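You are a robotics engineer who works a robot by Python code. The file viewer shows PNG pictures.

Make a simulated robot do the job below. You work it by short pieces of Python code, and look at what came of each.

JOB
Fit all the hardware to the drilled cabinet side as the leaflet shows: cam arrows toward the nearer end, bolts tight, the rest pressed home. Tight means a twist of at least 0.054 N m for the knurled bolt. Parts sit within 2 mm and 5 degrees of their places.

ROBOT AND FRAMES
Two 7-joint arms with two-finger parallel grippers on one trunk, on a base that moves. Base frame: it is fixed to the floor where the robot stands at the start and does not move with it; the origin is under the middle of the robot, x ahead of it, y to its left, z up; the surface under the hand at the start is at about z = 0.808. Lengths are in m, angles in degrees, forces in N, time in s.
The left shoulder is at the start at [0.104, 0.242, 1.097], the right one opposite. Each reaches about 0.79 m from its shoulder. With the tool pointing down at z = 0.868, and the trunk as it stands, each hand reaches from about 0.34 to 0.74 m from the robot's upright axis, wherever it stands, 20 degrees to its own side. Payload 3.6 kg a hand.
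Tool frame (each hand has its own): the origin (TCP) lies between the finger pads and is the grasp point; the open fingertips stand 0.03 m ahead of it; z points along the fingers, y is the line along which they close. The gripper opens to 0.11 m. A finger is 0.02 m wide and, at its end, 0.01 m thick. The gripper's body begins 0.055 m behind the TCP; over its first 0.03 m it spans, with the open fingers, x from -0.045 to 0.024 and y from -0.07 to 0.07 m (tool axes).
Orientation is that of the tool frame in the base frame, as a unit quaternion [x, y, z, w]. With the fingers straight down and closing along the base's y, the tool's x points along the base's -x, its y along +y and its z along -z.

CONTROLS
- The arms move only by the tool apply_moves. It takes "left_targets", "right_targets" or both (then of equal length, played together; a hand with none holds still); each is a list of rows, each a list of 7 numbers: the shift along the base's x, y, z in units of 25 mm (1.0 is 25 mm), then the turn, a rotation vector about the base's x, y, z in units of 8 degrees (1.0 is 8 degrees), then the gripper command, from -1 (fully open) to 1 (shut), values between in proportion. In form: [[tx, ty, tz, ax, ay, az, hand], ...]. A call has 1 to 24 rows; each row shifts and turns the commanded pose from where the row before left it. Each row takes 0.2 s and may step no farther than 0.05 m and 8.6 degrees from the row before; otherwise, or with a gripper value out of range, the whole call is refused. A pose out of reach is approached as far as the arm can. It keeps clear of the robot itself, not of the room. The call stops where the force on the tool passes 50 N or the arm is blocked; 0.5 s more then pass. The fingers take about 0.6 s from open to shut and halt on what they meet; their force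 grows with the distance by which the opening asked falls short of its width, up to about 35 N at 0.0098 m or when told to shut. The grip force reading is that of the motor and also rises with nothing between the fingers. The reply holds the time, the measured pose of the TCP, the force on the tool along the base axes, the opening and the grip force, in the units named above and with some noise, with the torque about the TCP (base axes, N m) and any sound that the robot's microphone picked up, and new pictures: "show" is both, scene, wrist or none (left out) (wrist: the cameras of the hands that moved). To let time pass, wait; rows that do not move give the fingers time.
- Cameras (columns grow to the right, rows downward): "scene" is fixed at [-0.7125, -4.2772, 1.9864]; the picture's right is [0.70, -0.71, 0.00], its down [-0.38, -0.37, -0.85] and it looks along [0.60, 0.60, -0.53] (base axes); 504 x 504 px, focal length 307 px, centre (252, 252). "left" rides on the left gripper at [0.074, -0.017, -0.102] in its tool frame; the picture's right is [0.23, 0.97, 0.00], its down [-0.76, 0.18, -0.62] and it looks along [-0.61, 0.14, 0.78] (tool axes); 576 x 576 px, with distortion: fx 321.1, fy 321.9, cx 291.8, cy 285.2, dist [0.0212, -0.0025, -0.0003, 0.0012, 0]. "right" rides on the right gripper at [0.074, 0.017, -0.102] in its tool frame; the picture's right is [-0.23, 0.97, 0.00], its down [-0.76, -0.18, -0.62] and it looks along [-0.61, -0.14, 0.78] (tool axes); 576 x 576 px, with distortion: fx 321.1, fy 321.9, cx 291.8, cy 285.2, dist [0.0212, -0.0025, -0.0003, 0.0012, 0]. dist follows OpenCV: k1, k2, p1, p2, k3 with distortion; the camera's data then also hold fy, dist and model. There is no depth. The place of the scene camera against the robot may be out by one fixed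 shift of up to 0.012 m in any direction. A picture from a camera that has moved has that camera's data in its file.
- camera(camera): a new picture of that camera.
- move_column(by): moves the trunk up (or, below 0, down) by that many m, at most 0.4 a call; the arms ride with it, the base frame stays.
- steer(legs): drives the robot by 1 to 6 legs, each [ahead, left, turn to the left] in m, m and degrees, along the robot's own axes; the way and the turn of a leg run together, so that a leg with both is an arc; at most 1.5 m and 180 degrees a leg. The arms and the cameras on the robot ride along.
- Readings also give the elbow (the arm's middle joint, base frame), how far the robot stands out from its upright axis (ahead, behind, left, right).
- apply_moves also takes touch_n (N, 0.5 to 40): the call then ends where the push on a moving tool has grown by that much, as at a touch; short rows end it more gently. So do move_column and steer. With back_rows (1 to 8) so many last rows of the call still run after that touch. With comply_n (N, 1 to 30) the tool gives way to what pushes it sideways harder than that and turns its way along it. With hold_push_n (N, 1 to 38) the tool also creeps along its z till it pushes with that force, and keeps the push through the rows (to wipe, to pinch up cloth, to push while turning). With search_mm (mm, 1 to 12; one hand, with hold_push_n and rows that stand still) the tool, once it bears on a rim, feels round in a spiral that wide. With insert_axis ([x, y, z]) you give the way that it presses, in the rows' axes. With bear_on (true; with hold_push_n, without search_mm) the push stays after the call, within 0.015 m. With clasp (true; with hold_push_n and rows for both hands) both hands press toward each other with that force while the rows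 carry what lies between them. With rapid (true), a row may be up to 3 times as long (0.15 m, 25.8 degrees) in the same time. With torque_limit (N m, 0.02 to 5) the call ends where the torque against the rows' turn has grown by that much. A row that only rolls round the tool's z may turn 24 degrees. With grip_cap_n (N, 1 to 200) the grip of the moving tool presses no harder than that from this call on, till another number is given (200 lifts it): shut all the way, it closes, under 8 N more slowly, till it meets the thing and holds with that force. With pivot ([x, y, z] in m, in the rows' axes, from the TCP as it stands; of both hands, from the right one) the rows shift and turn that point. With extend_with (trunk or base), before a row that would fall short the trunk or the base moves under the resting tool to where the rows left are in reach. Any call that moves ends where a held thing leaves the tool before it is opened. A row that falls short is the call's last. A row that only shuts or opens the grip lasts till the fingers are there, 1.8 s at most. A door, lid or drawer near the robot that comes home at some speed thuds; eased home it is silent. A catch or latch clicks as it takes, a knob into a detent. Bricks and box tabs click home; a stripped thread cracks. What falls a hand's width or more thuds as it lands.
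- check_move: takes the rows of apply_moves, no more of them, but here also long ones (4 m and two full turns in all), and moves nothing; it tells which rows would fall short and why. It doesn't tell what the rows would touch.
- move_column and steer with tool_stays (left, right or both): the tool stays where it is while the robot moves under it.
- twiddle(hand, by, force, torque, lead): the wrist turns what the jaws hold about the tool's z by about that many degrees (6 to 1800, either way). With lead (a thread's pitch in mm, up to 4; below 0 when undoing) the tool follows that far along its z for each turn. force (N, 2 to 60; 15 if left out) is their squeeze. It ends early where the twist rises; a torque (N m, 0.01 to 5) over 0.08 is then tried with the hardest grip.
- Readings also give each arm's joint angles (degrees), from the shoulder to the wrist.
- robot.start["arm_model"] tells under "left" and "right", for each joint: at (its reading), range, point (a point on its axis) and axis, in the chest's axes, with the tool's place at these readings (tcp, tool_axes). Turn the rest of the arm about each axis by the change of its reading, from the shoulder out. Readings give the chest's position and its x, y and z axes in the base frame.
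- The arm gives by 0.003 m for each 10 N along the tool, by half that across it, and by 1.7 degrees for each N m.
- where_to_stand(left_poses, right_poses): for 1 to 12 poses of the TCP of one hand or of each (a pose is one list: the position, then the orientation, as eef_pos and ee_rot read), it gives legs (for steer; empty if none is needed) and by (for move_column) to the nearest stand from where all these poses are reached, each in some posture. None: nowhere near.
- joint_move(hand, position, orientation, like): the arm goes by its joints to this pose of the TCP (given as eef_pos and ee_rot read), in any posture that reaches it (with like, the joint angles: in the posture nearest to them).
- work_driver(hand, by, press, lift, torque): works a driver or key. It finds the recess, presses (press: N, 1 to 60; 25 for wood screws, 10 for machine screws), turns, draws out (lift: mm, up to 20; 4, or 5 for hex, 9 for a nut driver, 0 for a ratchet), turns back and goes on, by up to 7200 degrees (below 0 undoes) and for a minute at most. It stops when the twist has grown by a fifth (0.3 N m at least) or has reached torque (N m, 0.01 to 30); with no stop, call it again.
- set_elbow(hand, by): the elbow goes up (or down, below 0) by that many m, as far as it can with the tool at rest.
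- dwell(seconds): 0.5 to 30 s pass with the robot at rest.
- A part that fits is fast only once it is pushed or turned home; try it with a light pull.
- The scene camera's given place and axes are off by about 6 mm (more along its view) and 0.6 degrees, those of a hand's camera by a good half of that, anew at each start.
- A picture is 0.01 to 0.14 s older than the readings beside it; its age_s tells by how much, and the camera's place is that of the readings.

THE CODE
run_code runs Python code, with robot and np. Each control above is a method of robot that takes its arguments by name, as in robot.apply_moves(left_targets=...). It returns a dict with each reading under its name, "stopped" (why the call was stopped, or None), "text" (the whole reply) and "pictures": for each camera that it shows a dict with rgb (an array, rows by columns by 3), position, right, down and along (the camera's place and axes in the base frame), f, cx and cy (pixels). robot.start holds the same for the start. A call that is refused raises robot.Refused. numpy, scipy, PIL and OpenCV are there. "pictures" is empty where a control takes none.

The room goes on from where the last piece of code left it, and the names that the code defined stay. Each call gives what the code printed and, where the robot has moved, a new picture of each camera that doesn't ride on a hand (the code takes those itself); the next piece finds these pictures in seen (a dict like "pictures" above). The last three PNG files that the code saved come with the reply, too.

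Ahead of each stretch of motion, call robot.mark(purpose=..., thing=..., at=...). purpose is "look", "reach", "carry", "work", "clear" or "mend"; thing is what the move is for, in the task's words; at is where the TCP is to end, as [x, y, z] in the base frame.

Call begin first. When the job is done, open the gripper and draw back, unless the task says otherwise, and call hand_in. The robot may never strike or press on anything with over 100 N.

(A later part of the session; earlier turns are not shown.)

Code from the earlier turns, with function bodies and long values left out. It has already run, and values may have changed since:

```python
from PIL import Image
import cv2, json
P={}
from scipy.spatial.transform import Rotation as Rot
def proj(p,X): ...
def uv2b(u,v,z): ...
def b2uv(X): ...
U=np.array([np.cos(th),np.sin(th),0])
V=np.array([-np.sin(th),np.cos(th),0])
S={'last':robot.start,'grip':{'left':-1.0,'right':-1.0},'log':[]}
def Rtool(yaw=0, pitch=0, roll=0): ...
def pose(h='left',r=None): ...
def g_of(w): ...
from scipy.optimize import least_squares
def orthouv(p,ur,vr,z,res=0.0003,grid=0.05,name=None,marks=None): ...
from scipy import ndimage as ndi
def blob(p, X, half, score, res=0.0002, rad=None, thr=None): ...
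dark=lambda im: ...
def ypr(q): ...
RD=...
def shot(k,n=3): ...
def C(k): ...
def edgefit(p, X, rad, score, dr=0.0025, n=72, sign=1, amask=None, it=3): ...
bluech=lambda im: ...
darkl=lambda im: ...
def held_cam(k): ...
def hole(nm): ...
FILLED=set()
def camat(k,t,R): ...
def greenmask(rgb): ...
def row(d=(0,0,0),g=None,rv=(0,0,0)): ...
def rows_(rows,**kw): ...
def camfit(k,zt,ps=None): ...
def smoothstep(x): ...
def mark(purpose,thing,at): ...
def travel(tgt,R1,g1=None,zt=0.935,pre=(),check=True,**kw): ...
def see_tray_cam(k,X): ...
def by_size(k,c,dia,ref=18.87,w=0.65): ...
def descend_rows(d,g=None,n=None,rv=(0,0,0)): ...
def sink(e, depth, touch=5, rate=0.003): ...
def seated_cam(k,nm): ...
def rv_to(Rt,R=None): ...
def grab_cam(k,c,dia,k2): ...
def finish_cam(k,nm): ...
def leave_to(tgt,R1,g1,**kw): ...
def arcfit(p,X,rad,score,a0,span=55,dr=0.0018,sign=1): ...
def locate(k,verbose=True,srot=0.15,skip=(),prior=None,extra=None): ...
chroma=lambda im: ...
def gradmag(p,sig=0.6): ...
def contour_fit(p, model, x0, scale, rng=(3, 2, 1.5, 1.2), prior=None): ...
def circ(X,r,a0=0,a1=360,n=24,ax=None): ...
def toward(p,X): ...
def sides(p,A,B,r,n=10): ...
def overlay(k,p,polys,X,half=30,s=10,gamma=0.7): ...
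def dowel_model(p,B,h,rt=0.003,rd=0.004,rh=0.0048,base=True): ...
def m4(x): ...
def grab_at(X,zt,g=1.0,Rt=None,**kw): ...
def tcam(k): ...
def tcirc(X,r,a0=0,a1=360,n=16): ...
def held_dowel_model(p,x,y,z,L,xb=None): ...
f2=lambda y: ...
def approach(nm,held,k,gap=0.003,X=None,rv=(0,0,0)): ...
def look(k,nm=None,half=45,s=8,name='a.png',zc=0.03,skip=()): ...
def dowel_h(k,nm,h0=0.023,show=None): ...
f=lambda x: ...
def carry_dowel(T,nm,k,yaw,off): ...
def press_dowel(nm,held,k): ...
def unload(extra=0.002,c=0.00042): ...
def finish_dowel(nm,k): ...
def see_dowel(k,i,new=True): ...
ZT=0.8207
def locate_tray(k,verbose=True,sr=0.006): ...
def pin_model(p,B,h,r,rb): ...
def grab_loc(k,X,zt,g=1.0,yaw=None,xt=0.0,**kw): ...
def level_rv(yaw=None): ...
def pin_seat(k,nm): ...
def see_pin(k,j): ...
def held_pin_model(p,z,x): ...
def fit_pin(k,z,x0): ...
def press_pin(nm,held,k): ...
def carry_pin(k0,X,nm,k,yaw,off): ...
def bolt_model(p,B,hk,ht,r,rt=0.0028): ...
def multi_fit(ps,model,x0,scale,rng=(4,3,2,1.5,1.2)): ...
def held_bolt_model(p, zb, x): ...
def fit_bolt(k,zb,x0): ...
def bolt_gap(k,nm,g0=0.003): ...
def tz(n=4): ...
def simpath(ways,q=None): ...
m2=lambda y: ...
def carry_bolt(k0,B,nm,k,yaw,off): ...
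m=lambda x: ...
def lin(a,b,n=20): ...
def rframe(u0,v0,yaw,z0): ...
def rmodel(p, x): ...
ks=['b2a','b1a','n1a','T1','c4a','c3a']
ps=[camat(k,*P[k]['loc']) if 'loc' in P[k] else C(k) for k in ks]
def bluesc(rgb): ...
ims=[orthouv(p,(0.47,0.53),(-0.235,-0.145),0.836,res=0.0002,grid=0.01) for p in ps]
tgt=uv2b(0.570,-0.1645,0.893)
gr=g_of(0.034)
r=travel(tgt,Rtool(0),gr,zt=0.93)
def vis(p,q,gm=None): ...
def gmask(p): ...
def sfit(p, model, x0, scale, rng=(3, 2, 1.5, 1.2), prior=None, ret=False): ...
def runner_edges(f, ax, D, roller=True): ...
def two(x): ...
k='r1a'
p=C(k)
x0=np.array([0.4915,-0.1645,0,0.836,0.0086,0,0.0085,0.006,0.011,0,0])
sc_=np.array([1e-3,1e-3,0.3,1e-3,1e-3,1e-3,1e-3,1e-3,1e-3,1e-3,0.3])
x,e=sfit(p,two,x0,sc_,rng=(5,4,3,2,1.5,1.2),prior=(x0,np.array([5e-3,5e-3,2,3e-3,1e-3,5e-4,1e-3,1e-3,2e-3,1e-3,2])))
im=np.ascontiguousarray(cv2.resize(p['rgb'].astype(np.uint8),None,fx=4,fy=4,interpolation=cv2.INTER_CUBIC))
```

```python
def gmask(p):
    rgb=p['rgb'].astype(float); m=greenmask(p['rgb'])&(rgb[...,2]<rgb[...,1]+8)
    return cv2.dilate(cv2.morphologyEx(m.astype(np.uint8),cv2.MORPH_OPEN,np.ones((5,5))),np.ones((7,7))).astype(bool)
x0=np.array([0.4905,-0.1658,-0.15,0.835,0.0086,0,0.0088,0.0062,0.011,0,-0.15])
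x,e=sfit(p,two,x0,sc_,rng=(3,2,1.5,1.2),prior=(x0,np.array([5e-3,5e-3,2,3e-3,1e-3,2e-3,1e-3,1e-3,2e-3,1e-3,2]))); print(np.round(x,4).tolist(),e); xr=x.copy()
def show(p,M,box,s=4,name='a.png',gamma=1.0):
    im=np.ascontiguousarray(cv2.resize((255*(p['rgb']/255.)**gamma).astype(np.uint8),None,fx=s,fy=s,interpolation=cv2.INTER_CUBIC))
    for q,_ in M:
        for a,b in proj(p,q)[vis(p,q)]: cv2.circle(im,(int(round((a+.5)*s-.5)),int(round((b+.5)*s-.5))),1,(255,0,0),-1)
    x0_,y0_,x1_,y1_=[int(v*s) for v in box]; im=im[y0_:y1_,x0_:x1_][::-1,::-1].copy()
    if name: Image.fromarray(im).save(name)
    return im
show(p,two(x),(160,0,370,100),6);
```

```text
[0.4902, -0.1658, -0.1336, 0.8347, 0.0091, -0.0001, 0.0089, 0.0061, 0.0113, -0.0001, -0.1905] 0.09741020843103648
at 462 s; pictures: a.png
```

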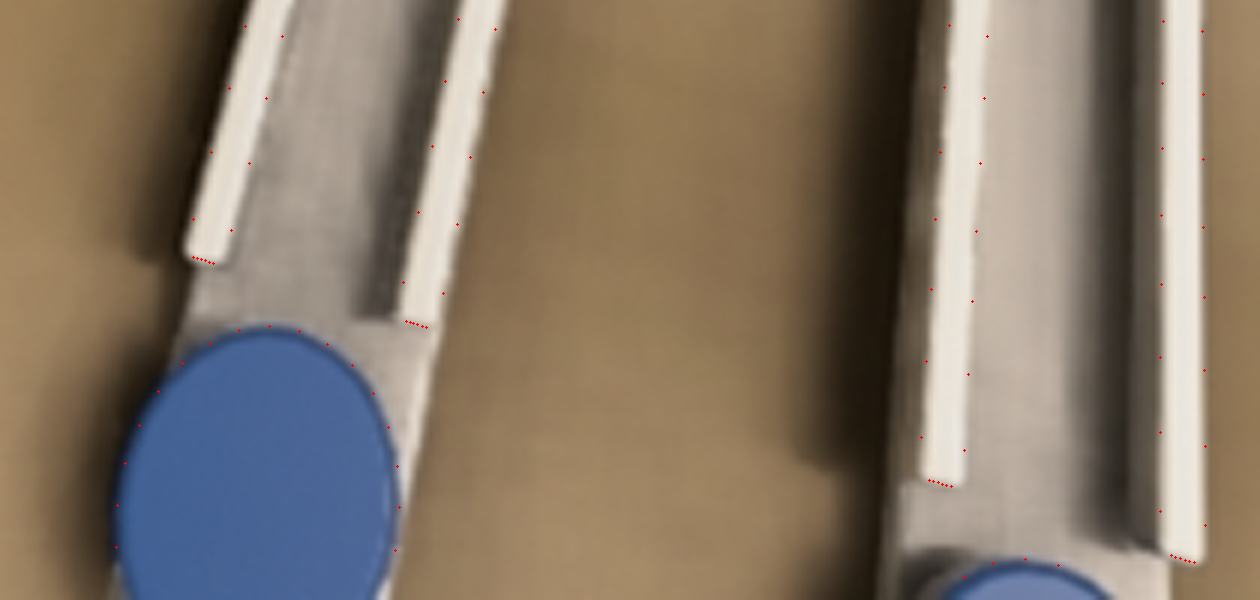

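```python
f_,ax_=rframe(*xr[:4]); Xg=f_(0.083,0,0)
mark('reach','drawer runner (first)',Xg+[0,0,0.016])
r=grab_at(Xg,0.016,Rt=Rtool(xr[2]))
shot('r1b'); Image.fromarray(P['r1b']['rgb'].astype(np.uint8)[::-1,::-1]).resize((1152,1152),Image.LANCZOS).save('a.png')
RDIM=np.r_[0.009,0,0.0089,0.0061,0.0112,0.19]
def tframe(x):
    # runner in the tool frame: x = roller centre x, y, z of wall top, yaw, pitch, roll (deg)
    Rr_=Rot.from_euler('zyx',x[3:6],degrees=True); e1=Rr_.apply([-1,0,0]); e2=Rr_.apply([0,1,0]); e3=Rr_.apply([0,0,-1])
    O=np.array([0,x[1],x[2]])-e1*x[0]
    return (lambda a,b,c:O+a*e1+b*e2+c*e3),(e1,e2)
def held_runner(k,x0=(0.083,0,0.016,0,0,0),name='b.png'):
    p=tcam(k); m=lambda x:runner_edges(*tframe(x),RDIM); x0=np.array(x0,float)
    x,e=sfit(p,m,x0,np.array([1e-3,1e-3,1e-3,.3,.3,.3]),rng=(4,3,2,1.5,1.2),prior=(x0,np.array([3e-3,2e-3,2e-3,1,0.7,0.3])))
    print('held runner',np.round(x*[1e3,1e3,1e3,1,1,1],2).tolist(),round(e,2)); show(p,m(x),(180,0,400,360),3,name); return x
h1=held_runner('r1b')
```

```text
t 464.6 left uvz [ 0.5739 -0.1662  0.8502] ypr [-0.4  0.3 -0.3] F [0.2, 0.1, -0.3] T [0.02, -0.02, -0.01] w 0.0172 gf 35.4 q [68.3, 7.6, -72.2, 56.9, 90.9, -102.4, 93.0] stopped None
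   | left_mean force: [-0.32, 0.29, 0.26]
held runner [83.29, -0.24, 15.21, -0.19, 0.11, -0.01] 0.1
at 465 s; pictures: scene, a.png, b.png
```

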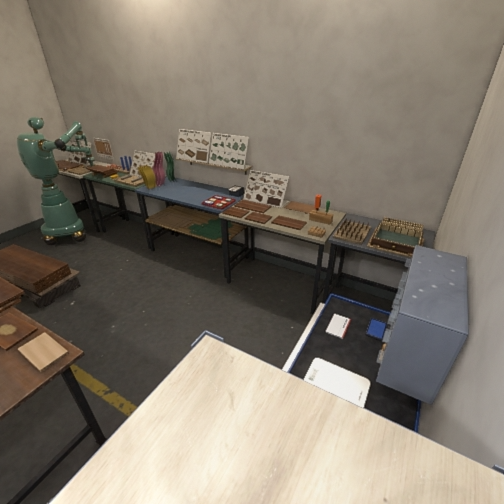

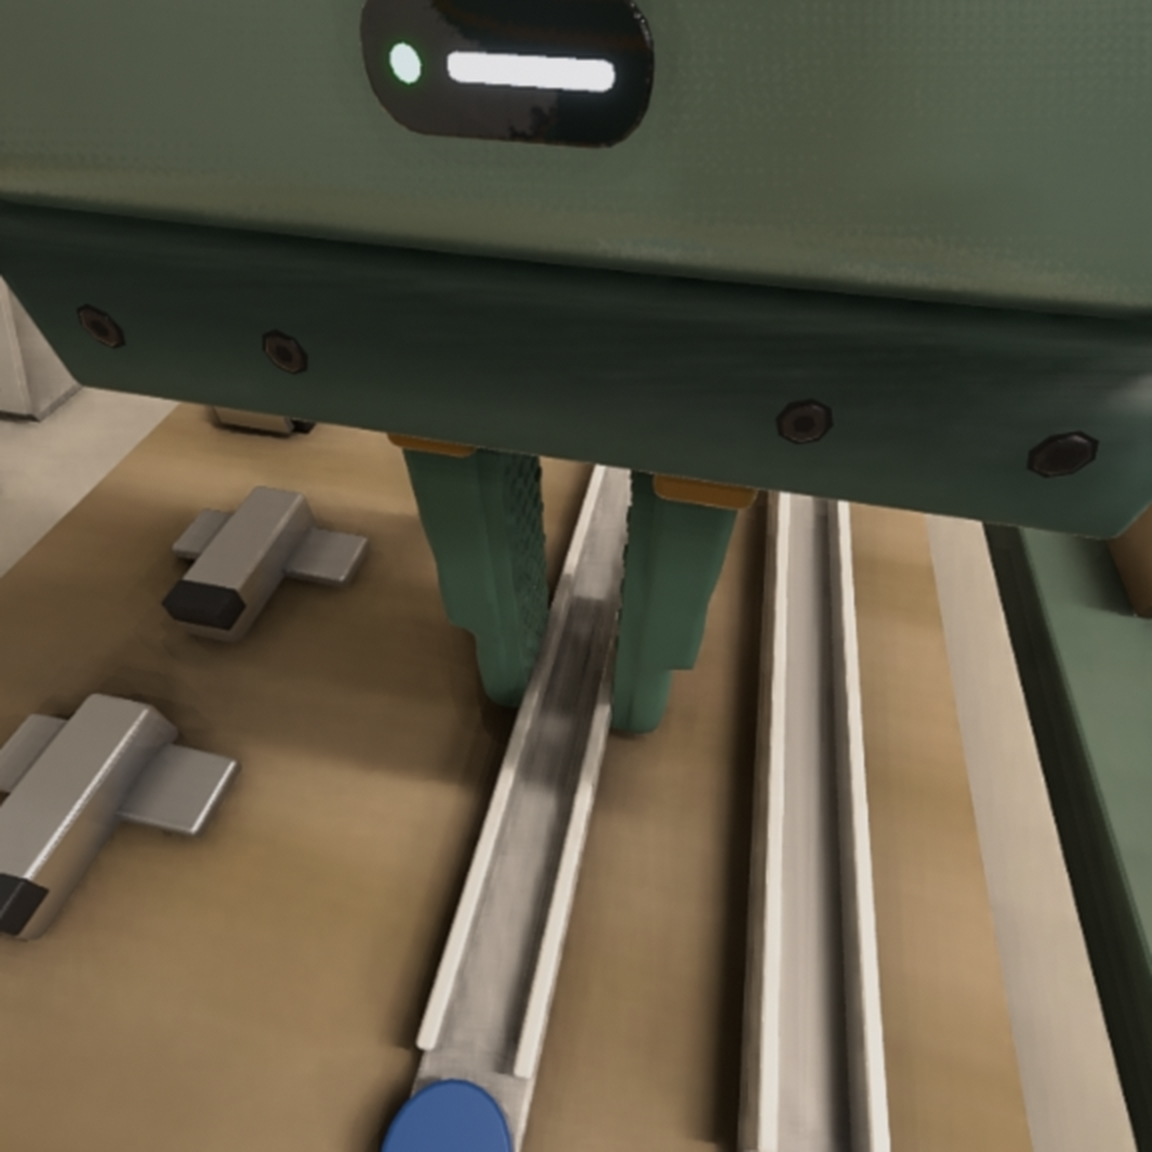

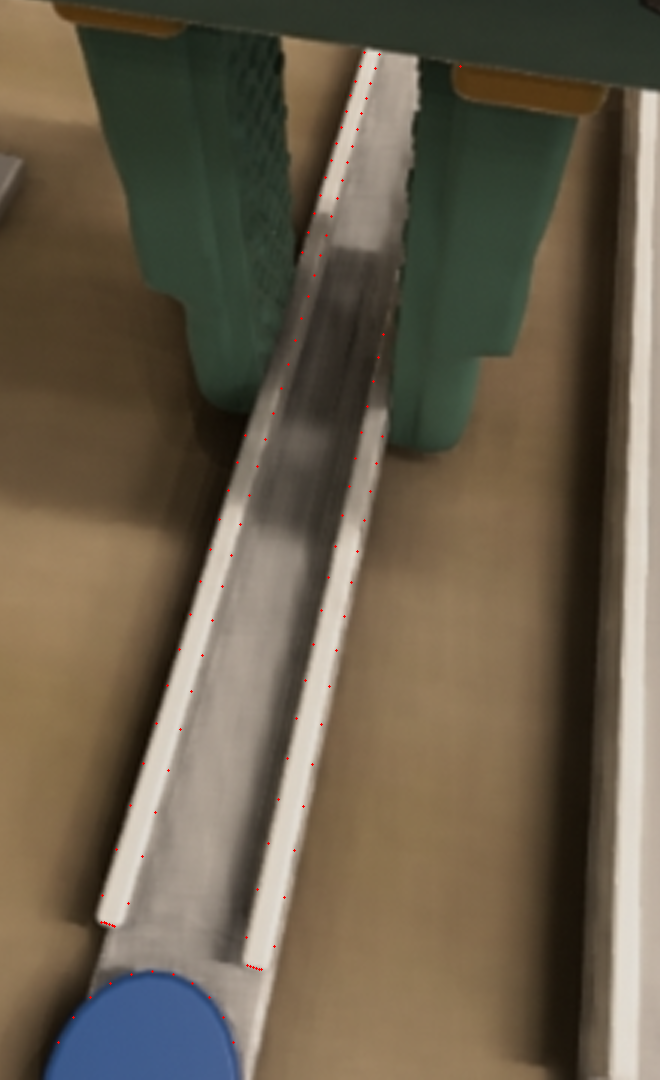

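```python
mark('carry','drawer runner (first)',hole('r1N')+U*0.056+[0,0,0.03])
t,R=pose()
r=rows_([row((0,0,z_)) for z_ in (0.002,0.004,0.007,0.011,0.014)]+[row(V*0.004+[0,0,0.015]),row(V*0.010+[0,0,0.012]),row(V*0.012+[0,0,0.006]),row(V*0.008+[0,0,0.002])])
shot('r1c'); Image.fromarray(P['r1c']['rgb'].astype(np.uint8)[::-1,::-1]).resize((1152,1152),Image.LANCZOS).save('a.png')
h1=held_runner('r1c',h1)
```

```text
t 466.8 left uvz [ 0.5756 -0.1322  0.9235] ypr [-0.3  0.3 -0.3] F [1.0, 0.4, 0.0] T [0.03, 0.0, -0.01] w 0.0172 gf 35.0 q [73.1, 16.9, -70.8, 72.2, 102.5, -114.4, 103.5] stopped None
held runner [83.25, -0.09, 16.55, -0.25, 0.64, 0.04] 0.13
at 467 s; pictures: scene, a.png, b.png
```

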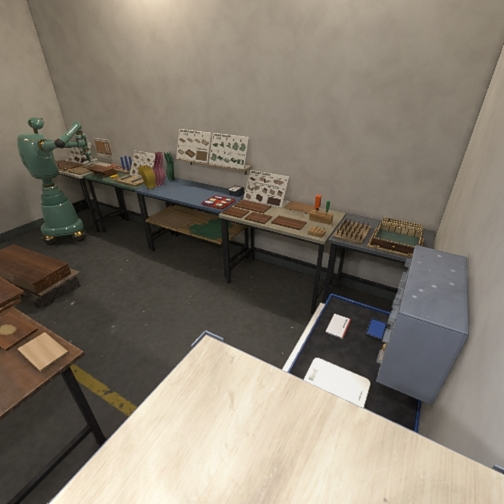

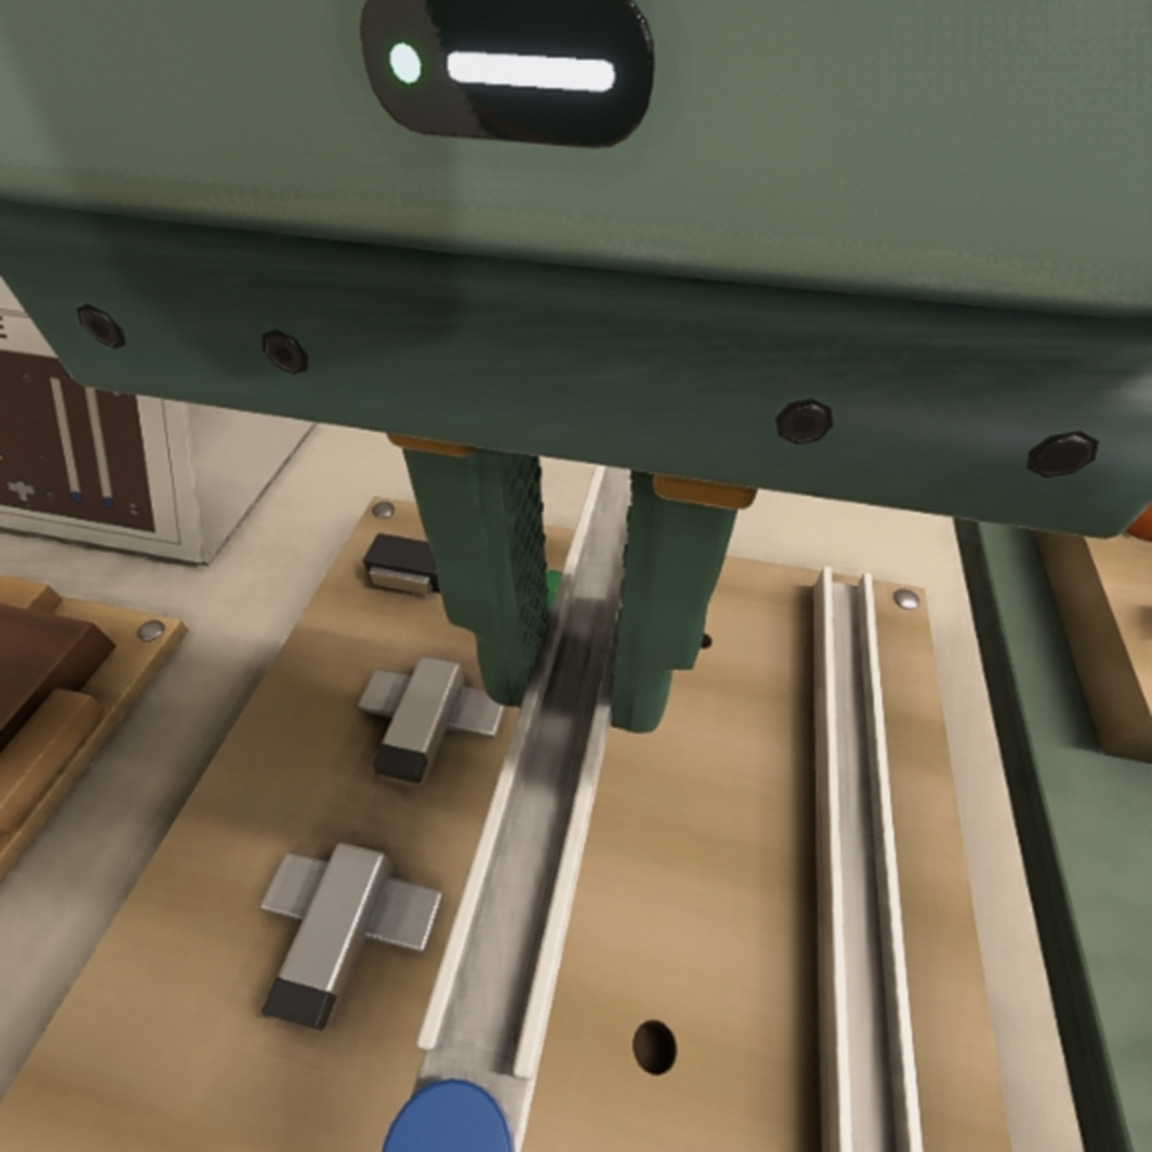

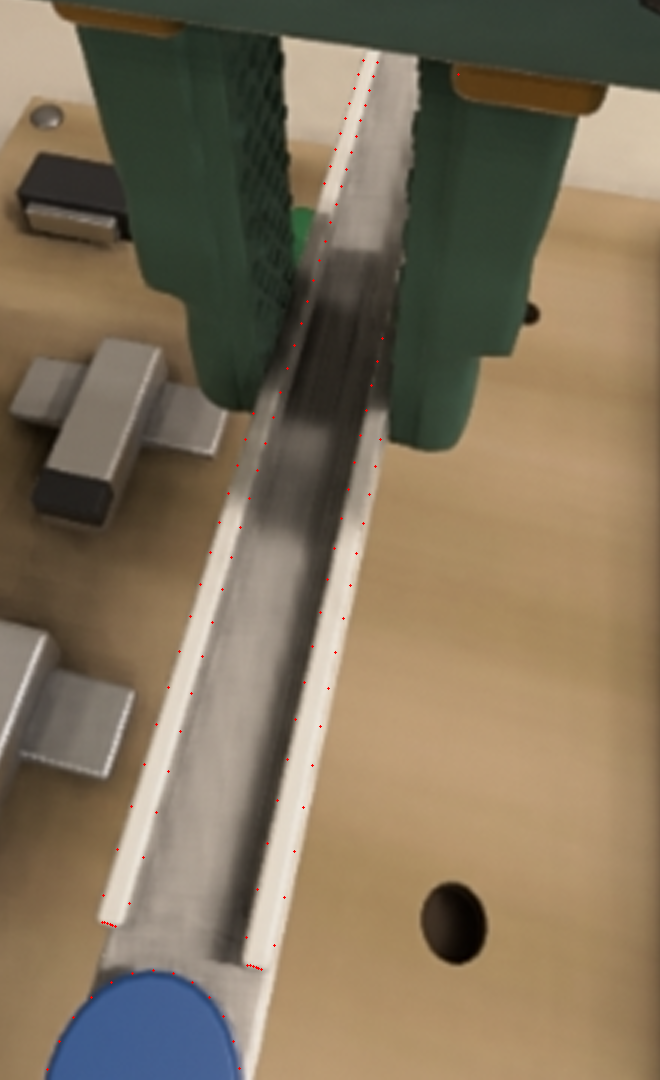

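```python
pa,pc=C('r1a'),C('r1c')
c0,rb,*_=blob(pc,uv2b(0.517,-0.166,ZT),0.012,dark,rad=0.005); c,rr_,e=edgefit(pc,c0,rb,darkl,dr=0.0012); print('near hole',np.round(b2uv(c),4),rr_,e); cN=c
def ecc(pa,pb,ur,vr,z,res=0.0002):
    A=orthouv(pa,ur,vr,z,res,grid=0).astype(np.float32); B=orthouv(pb,ur,vr,z,res,grid=0).astype(np.float32)
    f=lambda A:cv2.GaussianBlur(np.hypot(cv2.Sobel(np.log(A.mean(2)+10),cv2.CV_32F,1,0),cv2.Sobel(np.log(A.mean(2)+10),cv2.CV_32F,0,1)),(0,0),2)
    a,b=f(A),f(B); m=15; cc=cv2.matchTemplate(b,a[m:-m,m:-m],cv2.TM_CCOEFF_NORMED); cc2=cv2.resize(cc,None,fx=8,fy=8,interpolation=cv2.INTER_CUBIC); j=np.unravel_index(cc2.argmax(),cc2.shape)
    dy,dx=(np.array(j)+.5)/8-.5-m; return -dy*res*1e3,-dx*res*1e3,float(cc.max()),np.hstack([A,B]).astype(np.uint8)
ims=[]
for ur,vr,z in [((0.518,0.550),(-0.110,-0.088),ZT+0.003),((0.497,0.520),(-0.095,-0.068),ZT+0.013),((0.660,0.682),(-0.245,-0.223),ZT+0.001),((0.660,0.682),(-0.048,-0.026),ZT+0.001)]:
    o=ecc(pa,pc,ur,vr,z); print(np.round(o[:3],2)); ims.append(o[3])
W_=max(i.shape[1] for i in ims); Image.fromarray(np.vstack([np.pad(i,((0,4),(0,W_-i.shape[1]),(0,0))) for i in ims])).resize((W_*2,2*sum(i.shape[0]+4 for i in ims))).save('a.png')
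m=lambda x:runner_edges(*rframe(0.4901,x[0],x[1],x[2]),RDIM,roller=False)
x,e=sfit(pc,m,[-0.2158,-0.19,0.8347],np.array([1e-3,.3,1e-3]),rng=(4,3,2,1.5),prior=(np.array([-0.2158,-0.19,0.8347]),np.array([3e-3,1,7e-4]))); print(np.round(x,4),e)
a_=orthouv(pc,(0.49,0.69),(-0.245,-0.06),ZT,res=0.0002,grid=0.01); Image.fromarray(a_).save('b.png')
```

```text
near hole [ 0.519  -0.1661  0.8207] 0.005487610733388188 0.03788685549902038
[ 1.29 -0.36  0.75]
[ 1.49 -0.09  0.85]
[ 0.59 -2.34  0.94]
[-0.89  0.69  0.98]
[-0.2162 -0.2279  0.8344] 0.09832440105638066
at 467 s; pictures: a.png, b.png
```

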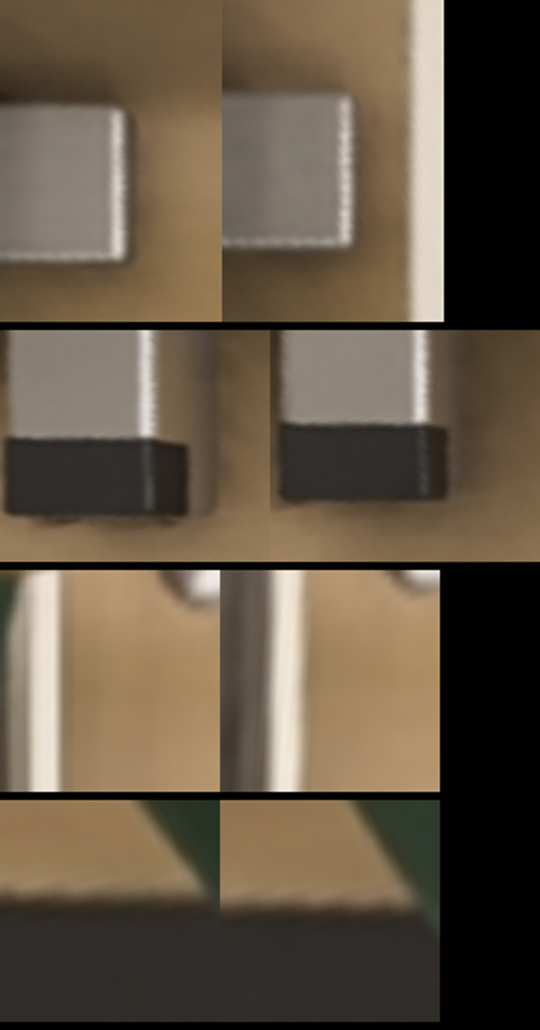

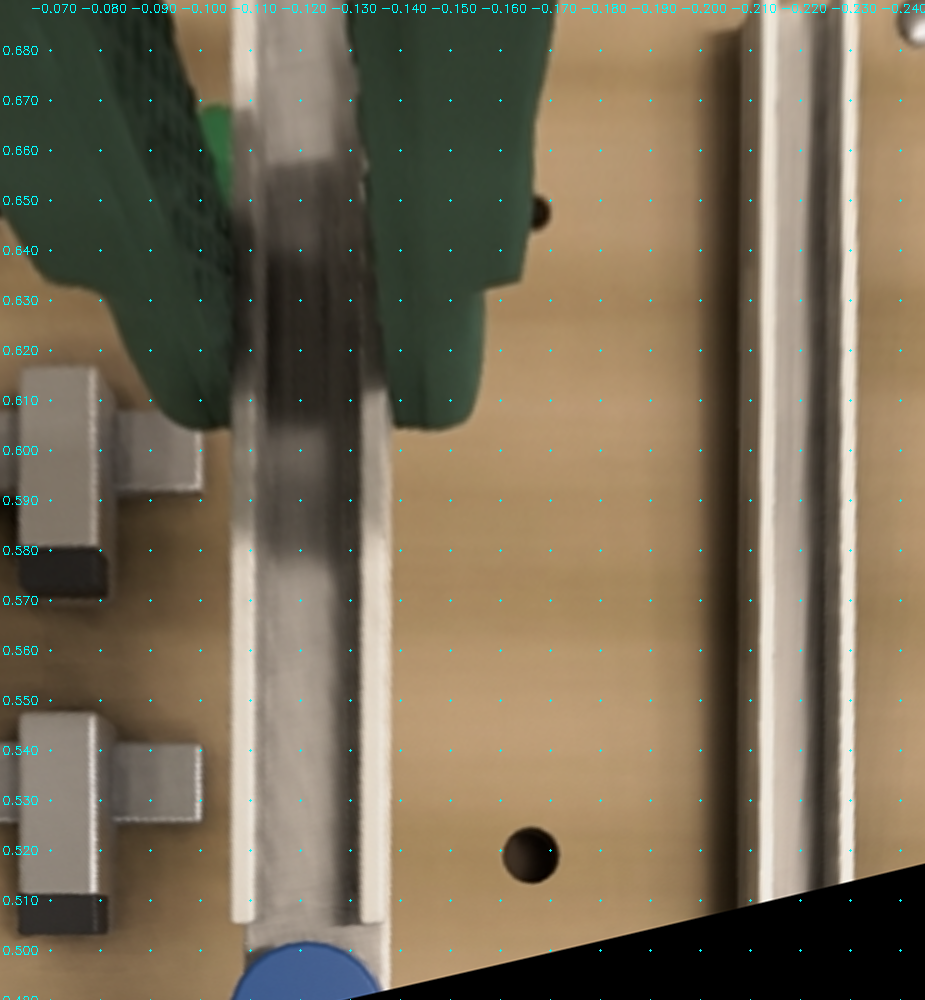

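```python
PEG=(0.0272,0.1552)
h1=np.array([0.08327,-0.00017,0.0155,-0.22,0.15,0.0])
def runner_pts(h): f,ax=tframe(h); return f(PEG[0],0,-0.014),f(PEG[1],0,-0.014)
def runner_goal(h,n,gap):
    # tool pose that puts the runner's underside gap over the panel, pegs over the holes
    f,(e1,e2)=tframe(h); A=np.c_[e1,e2,np.cross(e1,e2)]
    a,b=hole(n+'N'),hole(n+'F'); w1=(b-a)/np.linalg.norm(b-a); B=np.c_[w1,np.cross([0,0,1.],w1),[0,0,1.]]
    if np.linalg.det(A)<0: A[:,2]*=-1
    Rg=Rot.from_matrix(B@A.T); pn,pf=runner_pts(h)
    return (a+b)/2+[0,0,gap]-Rg.apply((pn+pf)/2),Rg
tg,Rg=runner_goal(h1,'r1',0.035); print(np.round(b2uv(tg),4),np.round(ypr(Rg),2))
mark('carry','drawer runner (first)',runner_goal(h1,'r1',0)[0])
r=travel(tg-U*0.0015-V*0.003,Rtool(0),zt=0.93)
shot('r1d'); S['k']='r1d'; Image.fromarray(P['r1d']['rgb'].astype(np.uint8)[::-1,::-1]).resize((1152,1152),Image.LANCZOS).save('a.png')
t,R=locate('r1d'); print(P['r1d']['det'].keys()); hh=held_runner('r1d',h1)
```

```text
[0.4656 0.2022 0.8917] [-0.22  0.15  0.  ]
t 469.6 left uvz [0.4629 0.2002 0.8909] ypr [-0.1  0.   0.1] F [0.2, -0.7, -0.2] T [-0.04, 0.01, 0.01] w 0.0172 gf 35.2 q [47.8, 79.6, -64.1, 118.9, 97.7, -88.8, 81.5] stopped None
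locate r1d dpos [2.17 2.3  0.6 ] drot [-0.02  0.26  0.21] n 7 rms 0.08 {}
dict_keys(['r1N', 'r2N', 'r2F', 'h2b', 'pF1', 'pF3', 'pF4'])
held runner [83.28, -0.26, 15.08, -0.12, 0.28, -0.01] 0.1
at 470 s; pictures: scene, a.png, b.png
```

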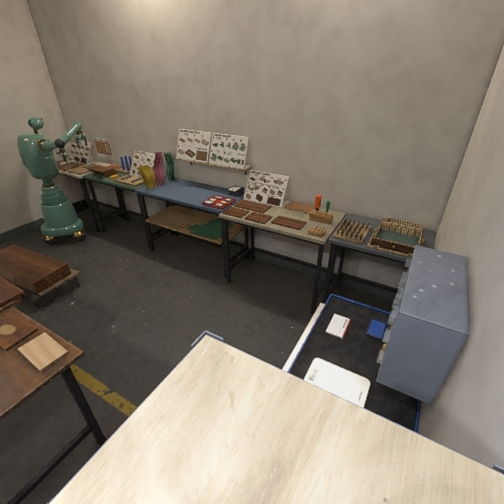

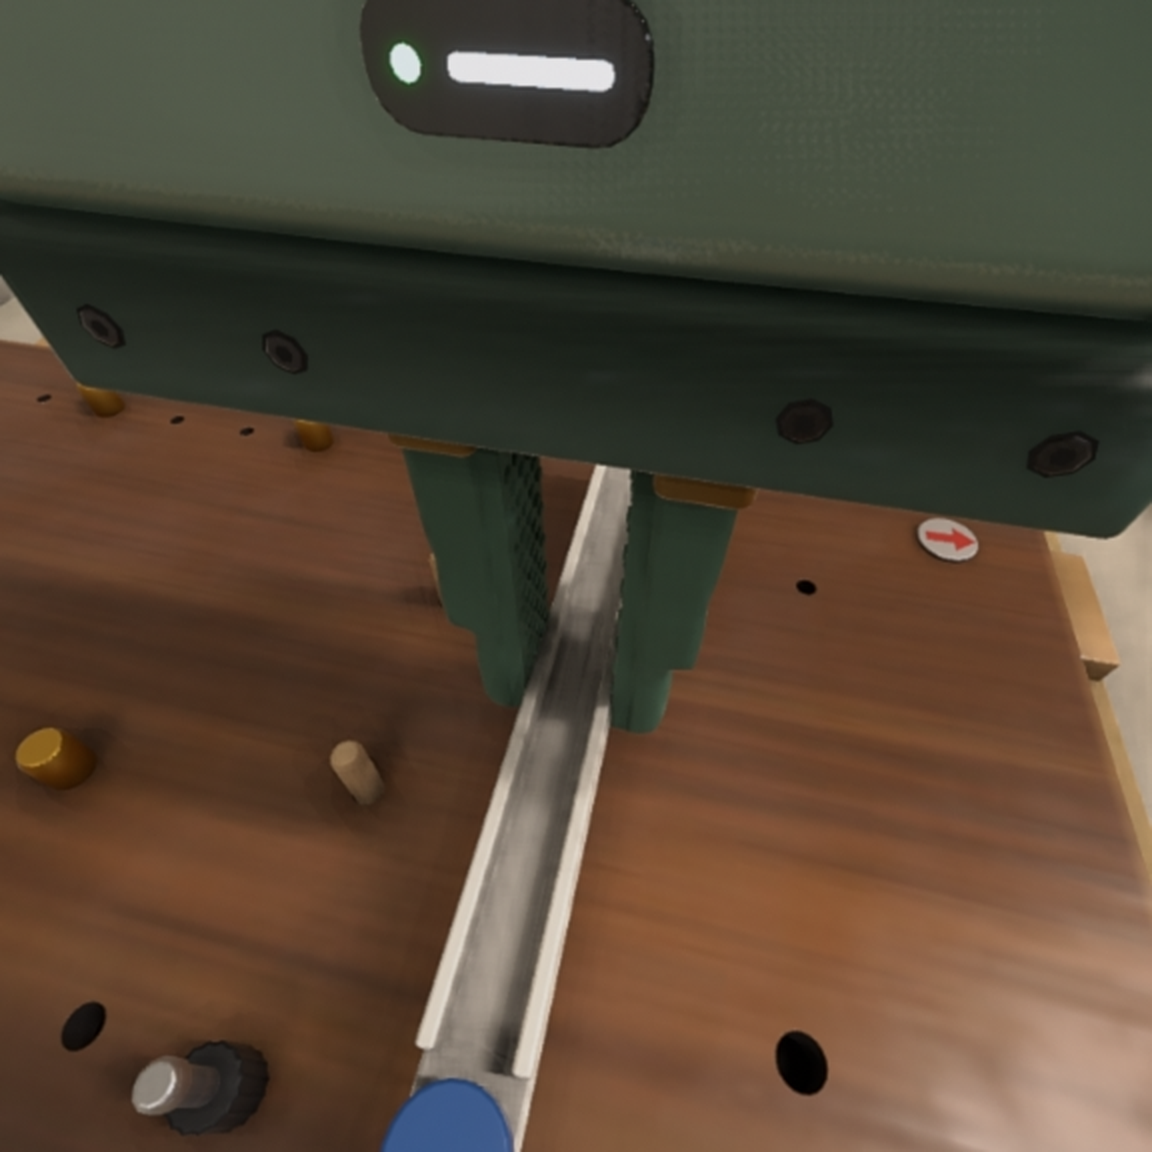

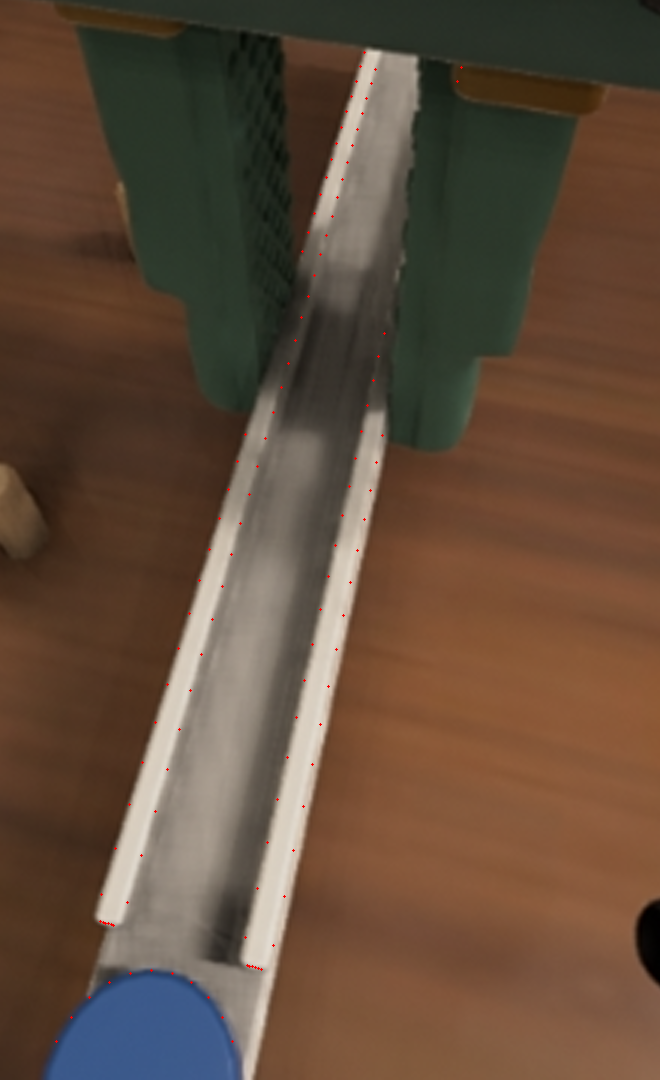

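```python
FILLED.update(['r1N','r1F'])
t,R=locate('r1d')
h1=np.array([0.08327,-0.00022,0.0154,-0.16,0.2,0.0])
def runner_err(h,n,k):
    t,R=P[k]['loc']; pn,pf=runner_pts(h); en=b2uv(hole(n+'N')-(t+R.apply(pn))); ef=b2uv(hole(n+'F')-(t+R.apply(pf)))
    print('to go near',np.round(en*1e3,2),'far',np.round(ef*1e3,2)); return en,ef
runner_err(h1,'r1','r1d')
tg,Rg=runner_goal(h1,'r1',0.015)
r=rows_(descend_rows(tg-t,rv=rv_to(Rg,R)))
shot('r1e'); S['k']='r1e'; locate('r1e',prior=tg); print(P['r1e']['det'].keys()); runner_err(h1,'r1','r1e')
Image.fromarray(P['r1e']['rgb'].astype(np.uint8)[::-1,::-1]).resize((1152,1152),Image.LANCZOS).save('a.png')
```

```text
locate r1d dpos [2.2  2.32 0.6 ] drot [-0.02  0.28  0.21] n 6 rms 0.06 {}
to go near [  0.74   0.14 -35.4 ] far [  0.75  -0.91 -34.26]
t 470.5 left uvz [0.4646 0.1999 0.8715] ypr [-0.7  0.6 -0.1] F [-0.9, 0.4, -0.6] T [-0.02, -0.03, 0.0] w 0.0172 gf 35.0 q [45.7, 78.4, -64.9, 117.3, 93.7, -85.2, 79.7] stopped None
locate r1e dpos [1.33 2.18 0.62] drot [-0.02 -0.    0.34] n 2 rms 0.01 {}
dict_keys(['r2N', 'r2F'])
to go near [ -0.5    0.2  -15.21] far [ -0.5    0.15 -15.93]
at 471 s; pictures: scene, a.png
```

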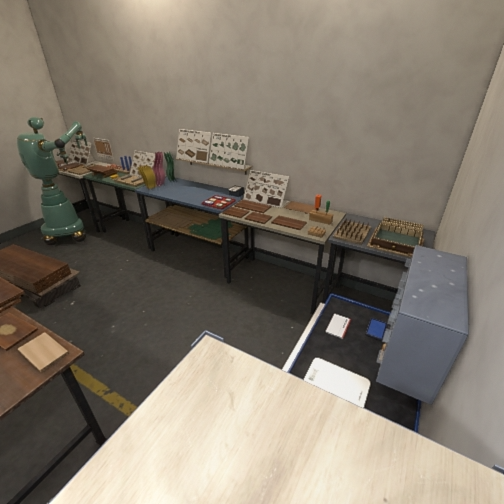

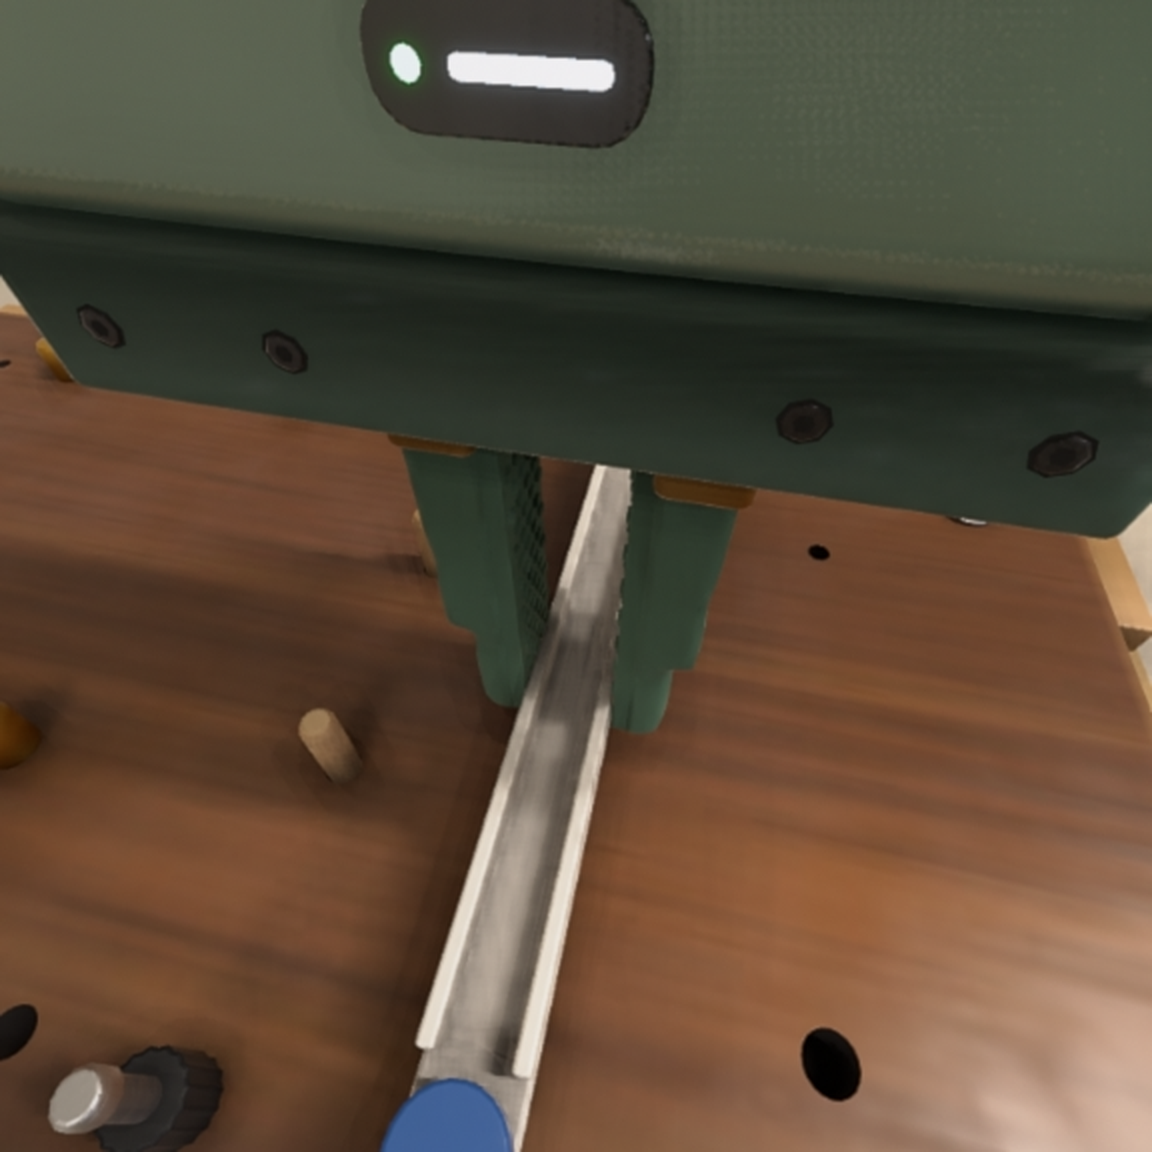

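```python
en,ef=runner_err(h1,'r1','r1e'); e=uv2b(*((en+ef)/2))
r=sink(e,0.0185,touch=6)
shot('r1f'); locate('r1f',prior=P['r1e']['loc'][0]+RD['r1f'][0]-RD['r1e'][0]); S['k']='r1f'; print(P['r1f']['det'].keys())
hh=held_runner('r1f',h1); runner_err(hh,'r1','r1f')
Image.fromarray(P['r1f']['rgb'].astype(np.uint8)[::-1,::-1]).resize((1152,1152),Image.LANCZOS).save('a.png')
```

```text
to go near [ -0.5    0.2  -15.21] far [ -0.5    0.15 -15.93]
t 472.8 left uvz [0.4631 0.1987 0.8555] ypr [-0.7  0.5  0.1] F [-0.3, 0.1, -1.5] T [0.04, 0.06, -0.01] w 0.0172 gf 35.0 q [44.2, 77.1, -65.6, 115.7, 91.4, -83.4, 79.0] stopped stopped in row 8 (left hand): the force on the tool changed by as much as was asked; the commanded pose now lies on the row's line, as far along as the tool got
   | heard: snap | stopped in row 8 (left hand): the force on the tool changed by as much as was asked; the commanded pose now lies on the row's line, as far along as the tool got
locate r1f dpos [2.41 3.4  0.89] drot [ 0.   -0.    0.36] n 2 rms 0.01 {}
dict_keys(['r2N', 'r2F'])
held runner [83.27, -0.36, 14.5, -0.04, 0.01, -0.02] 0.1
to go near [-0.08  0.19 -0.29] far [-0.07  0.38 -1.21]
at 473 s; pictures: scene, b.png, a.png
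```

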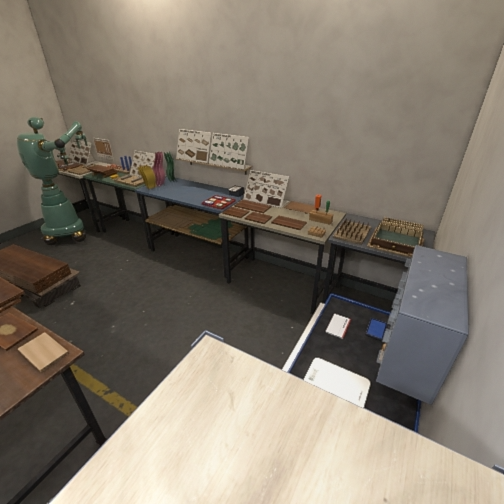

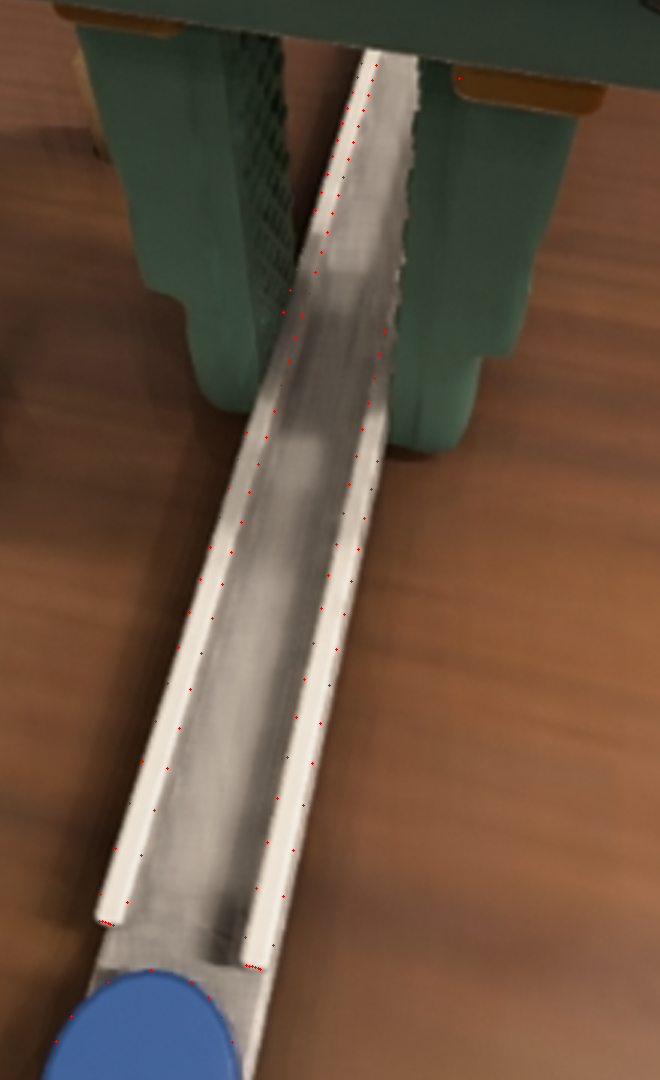

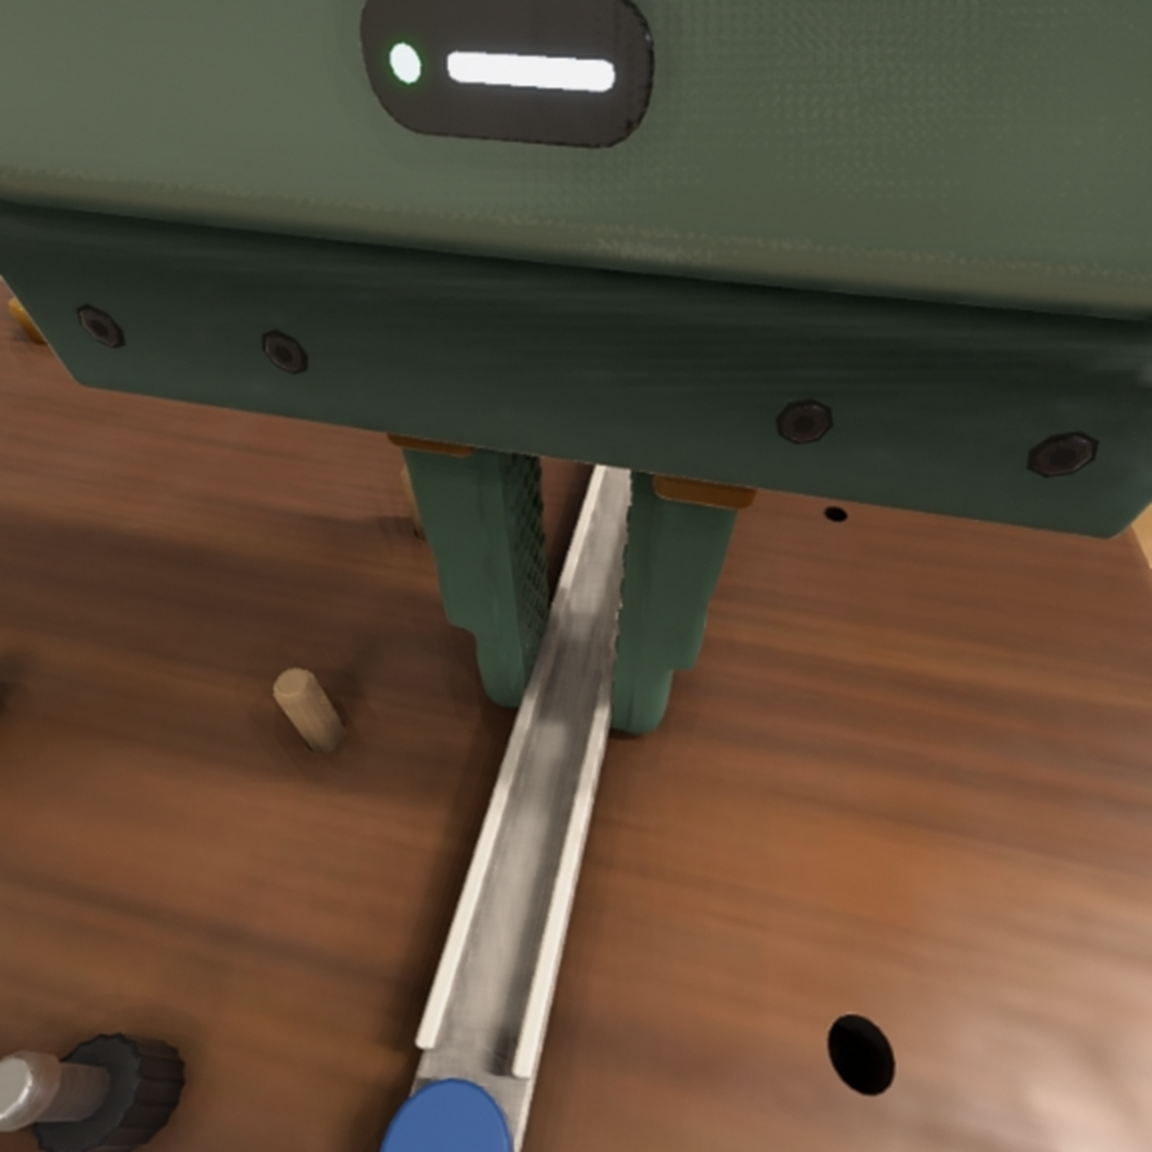

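```python
mark('work','drawer runner (first): press home, light pull',pose()[0])
r=rows_([row((0,0,-0.002)),row((0,0,-0.002)),row((0,0,-0.0015)),row(),row(),row()])
F=r['left_mean force'][2]; z1=pose()[0][2]
up=F*0.00036+0.0022
r=rows_([row((0,0,up/3))]*3+[row(),row(),row()]); print('rose',round((pose()[0][2]-z1)*1e3,2))
```

```text
t 474.0 left uvz [0.4631 0.1987 0.8554] ypr [-0.7  0.6  0. ] F [-1.7, 3.3, 12.0] T [0.0, 0.26, -0.03] w 0.0172 gf 35.0 q [44.1, 77.0, -65.6, 115.6, 91.2, -83.3, 79.0] stopped None
   | left_mean force: [-1.1, 2.44, 10.94]
t 475.3 left uvz [0.4631 0.1987 0.8554] ypr [-0.7  0.6  0. ] F [2.5, 1.5, -1.9] T [0.05, 0.03, -0.04] w 0.0172 gf 34.9 q [44.1, 77.1, -65.5, 115.9, 91.2, -83.3, 79.2] stopped None
   | left_mean force: [1.12, 1.63, -1.4]
rose 0.0
at 475 s; pictures: scene
```

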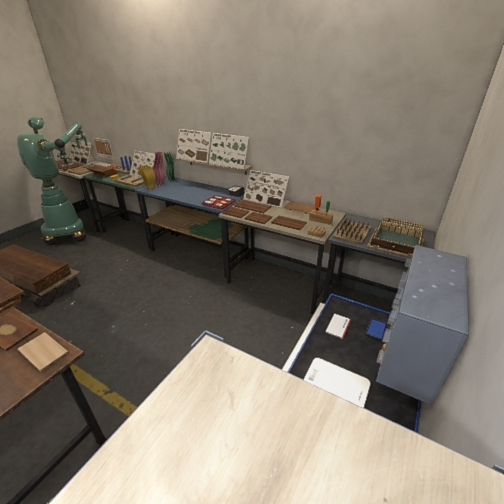

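```python
r=rows_([row((0,0,0.001))]*2+[row(),row(),row()]); print('rose',round((pose()[0][2]-z1)*1e3,2))
shot('r1g'); locate('r1g',prior=P['r1f']['loc'][0]+RD['r1g'][0]-RD['r1f'][0]); hh=held_runner('r1g',h1); runner_err(hh,'r1','r1g');
```

```text
t 476.4 left uvz [0.4629 0.1985 0.8555] ypr [-0.7  0.6  0. ] F [0.4, 1.7, -8.4] T [0.06, -0.02, -0.06] w 0.0172 gf 35.1 q [44.1, 77.1, -65.5, 115.9, 91.2, -83.4, 79.2] stopped None
   | left_mean force: [0.58, 1.0, -7.54]
rose 0.1
locate r1g dpos [2.6  3.53 0.8 ] drot [0.01 0.03 0.41] n 2 rms 0.01 {}
held runner [83.22, -0.53, 13.57, 0.11, -0.7, -0.02] 0.11
to go near [-0.29  0.27 -0.36] far [-0.27  0.68 -3.04]
at 476 s; pictures: scene, b.png
```

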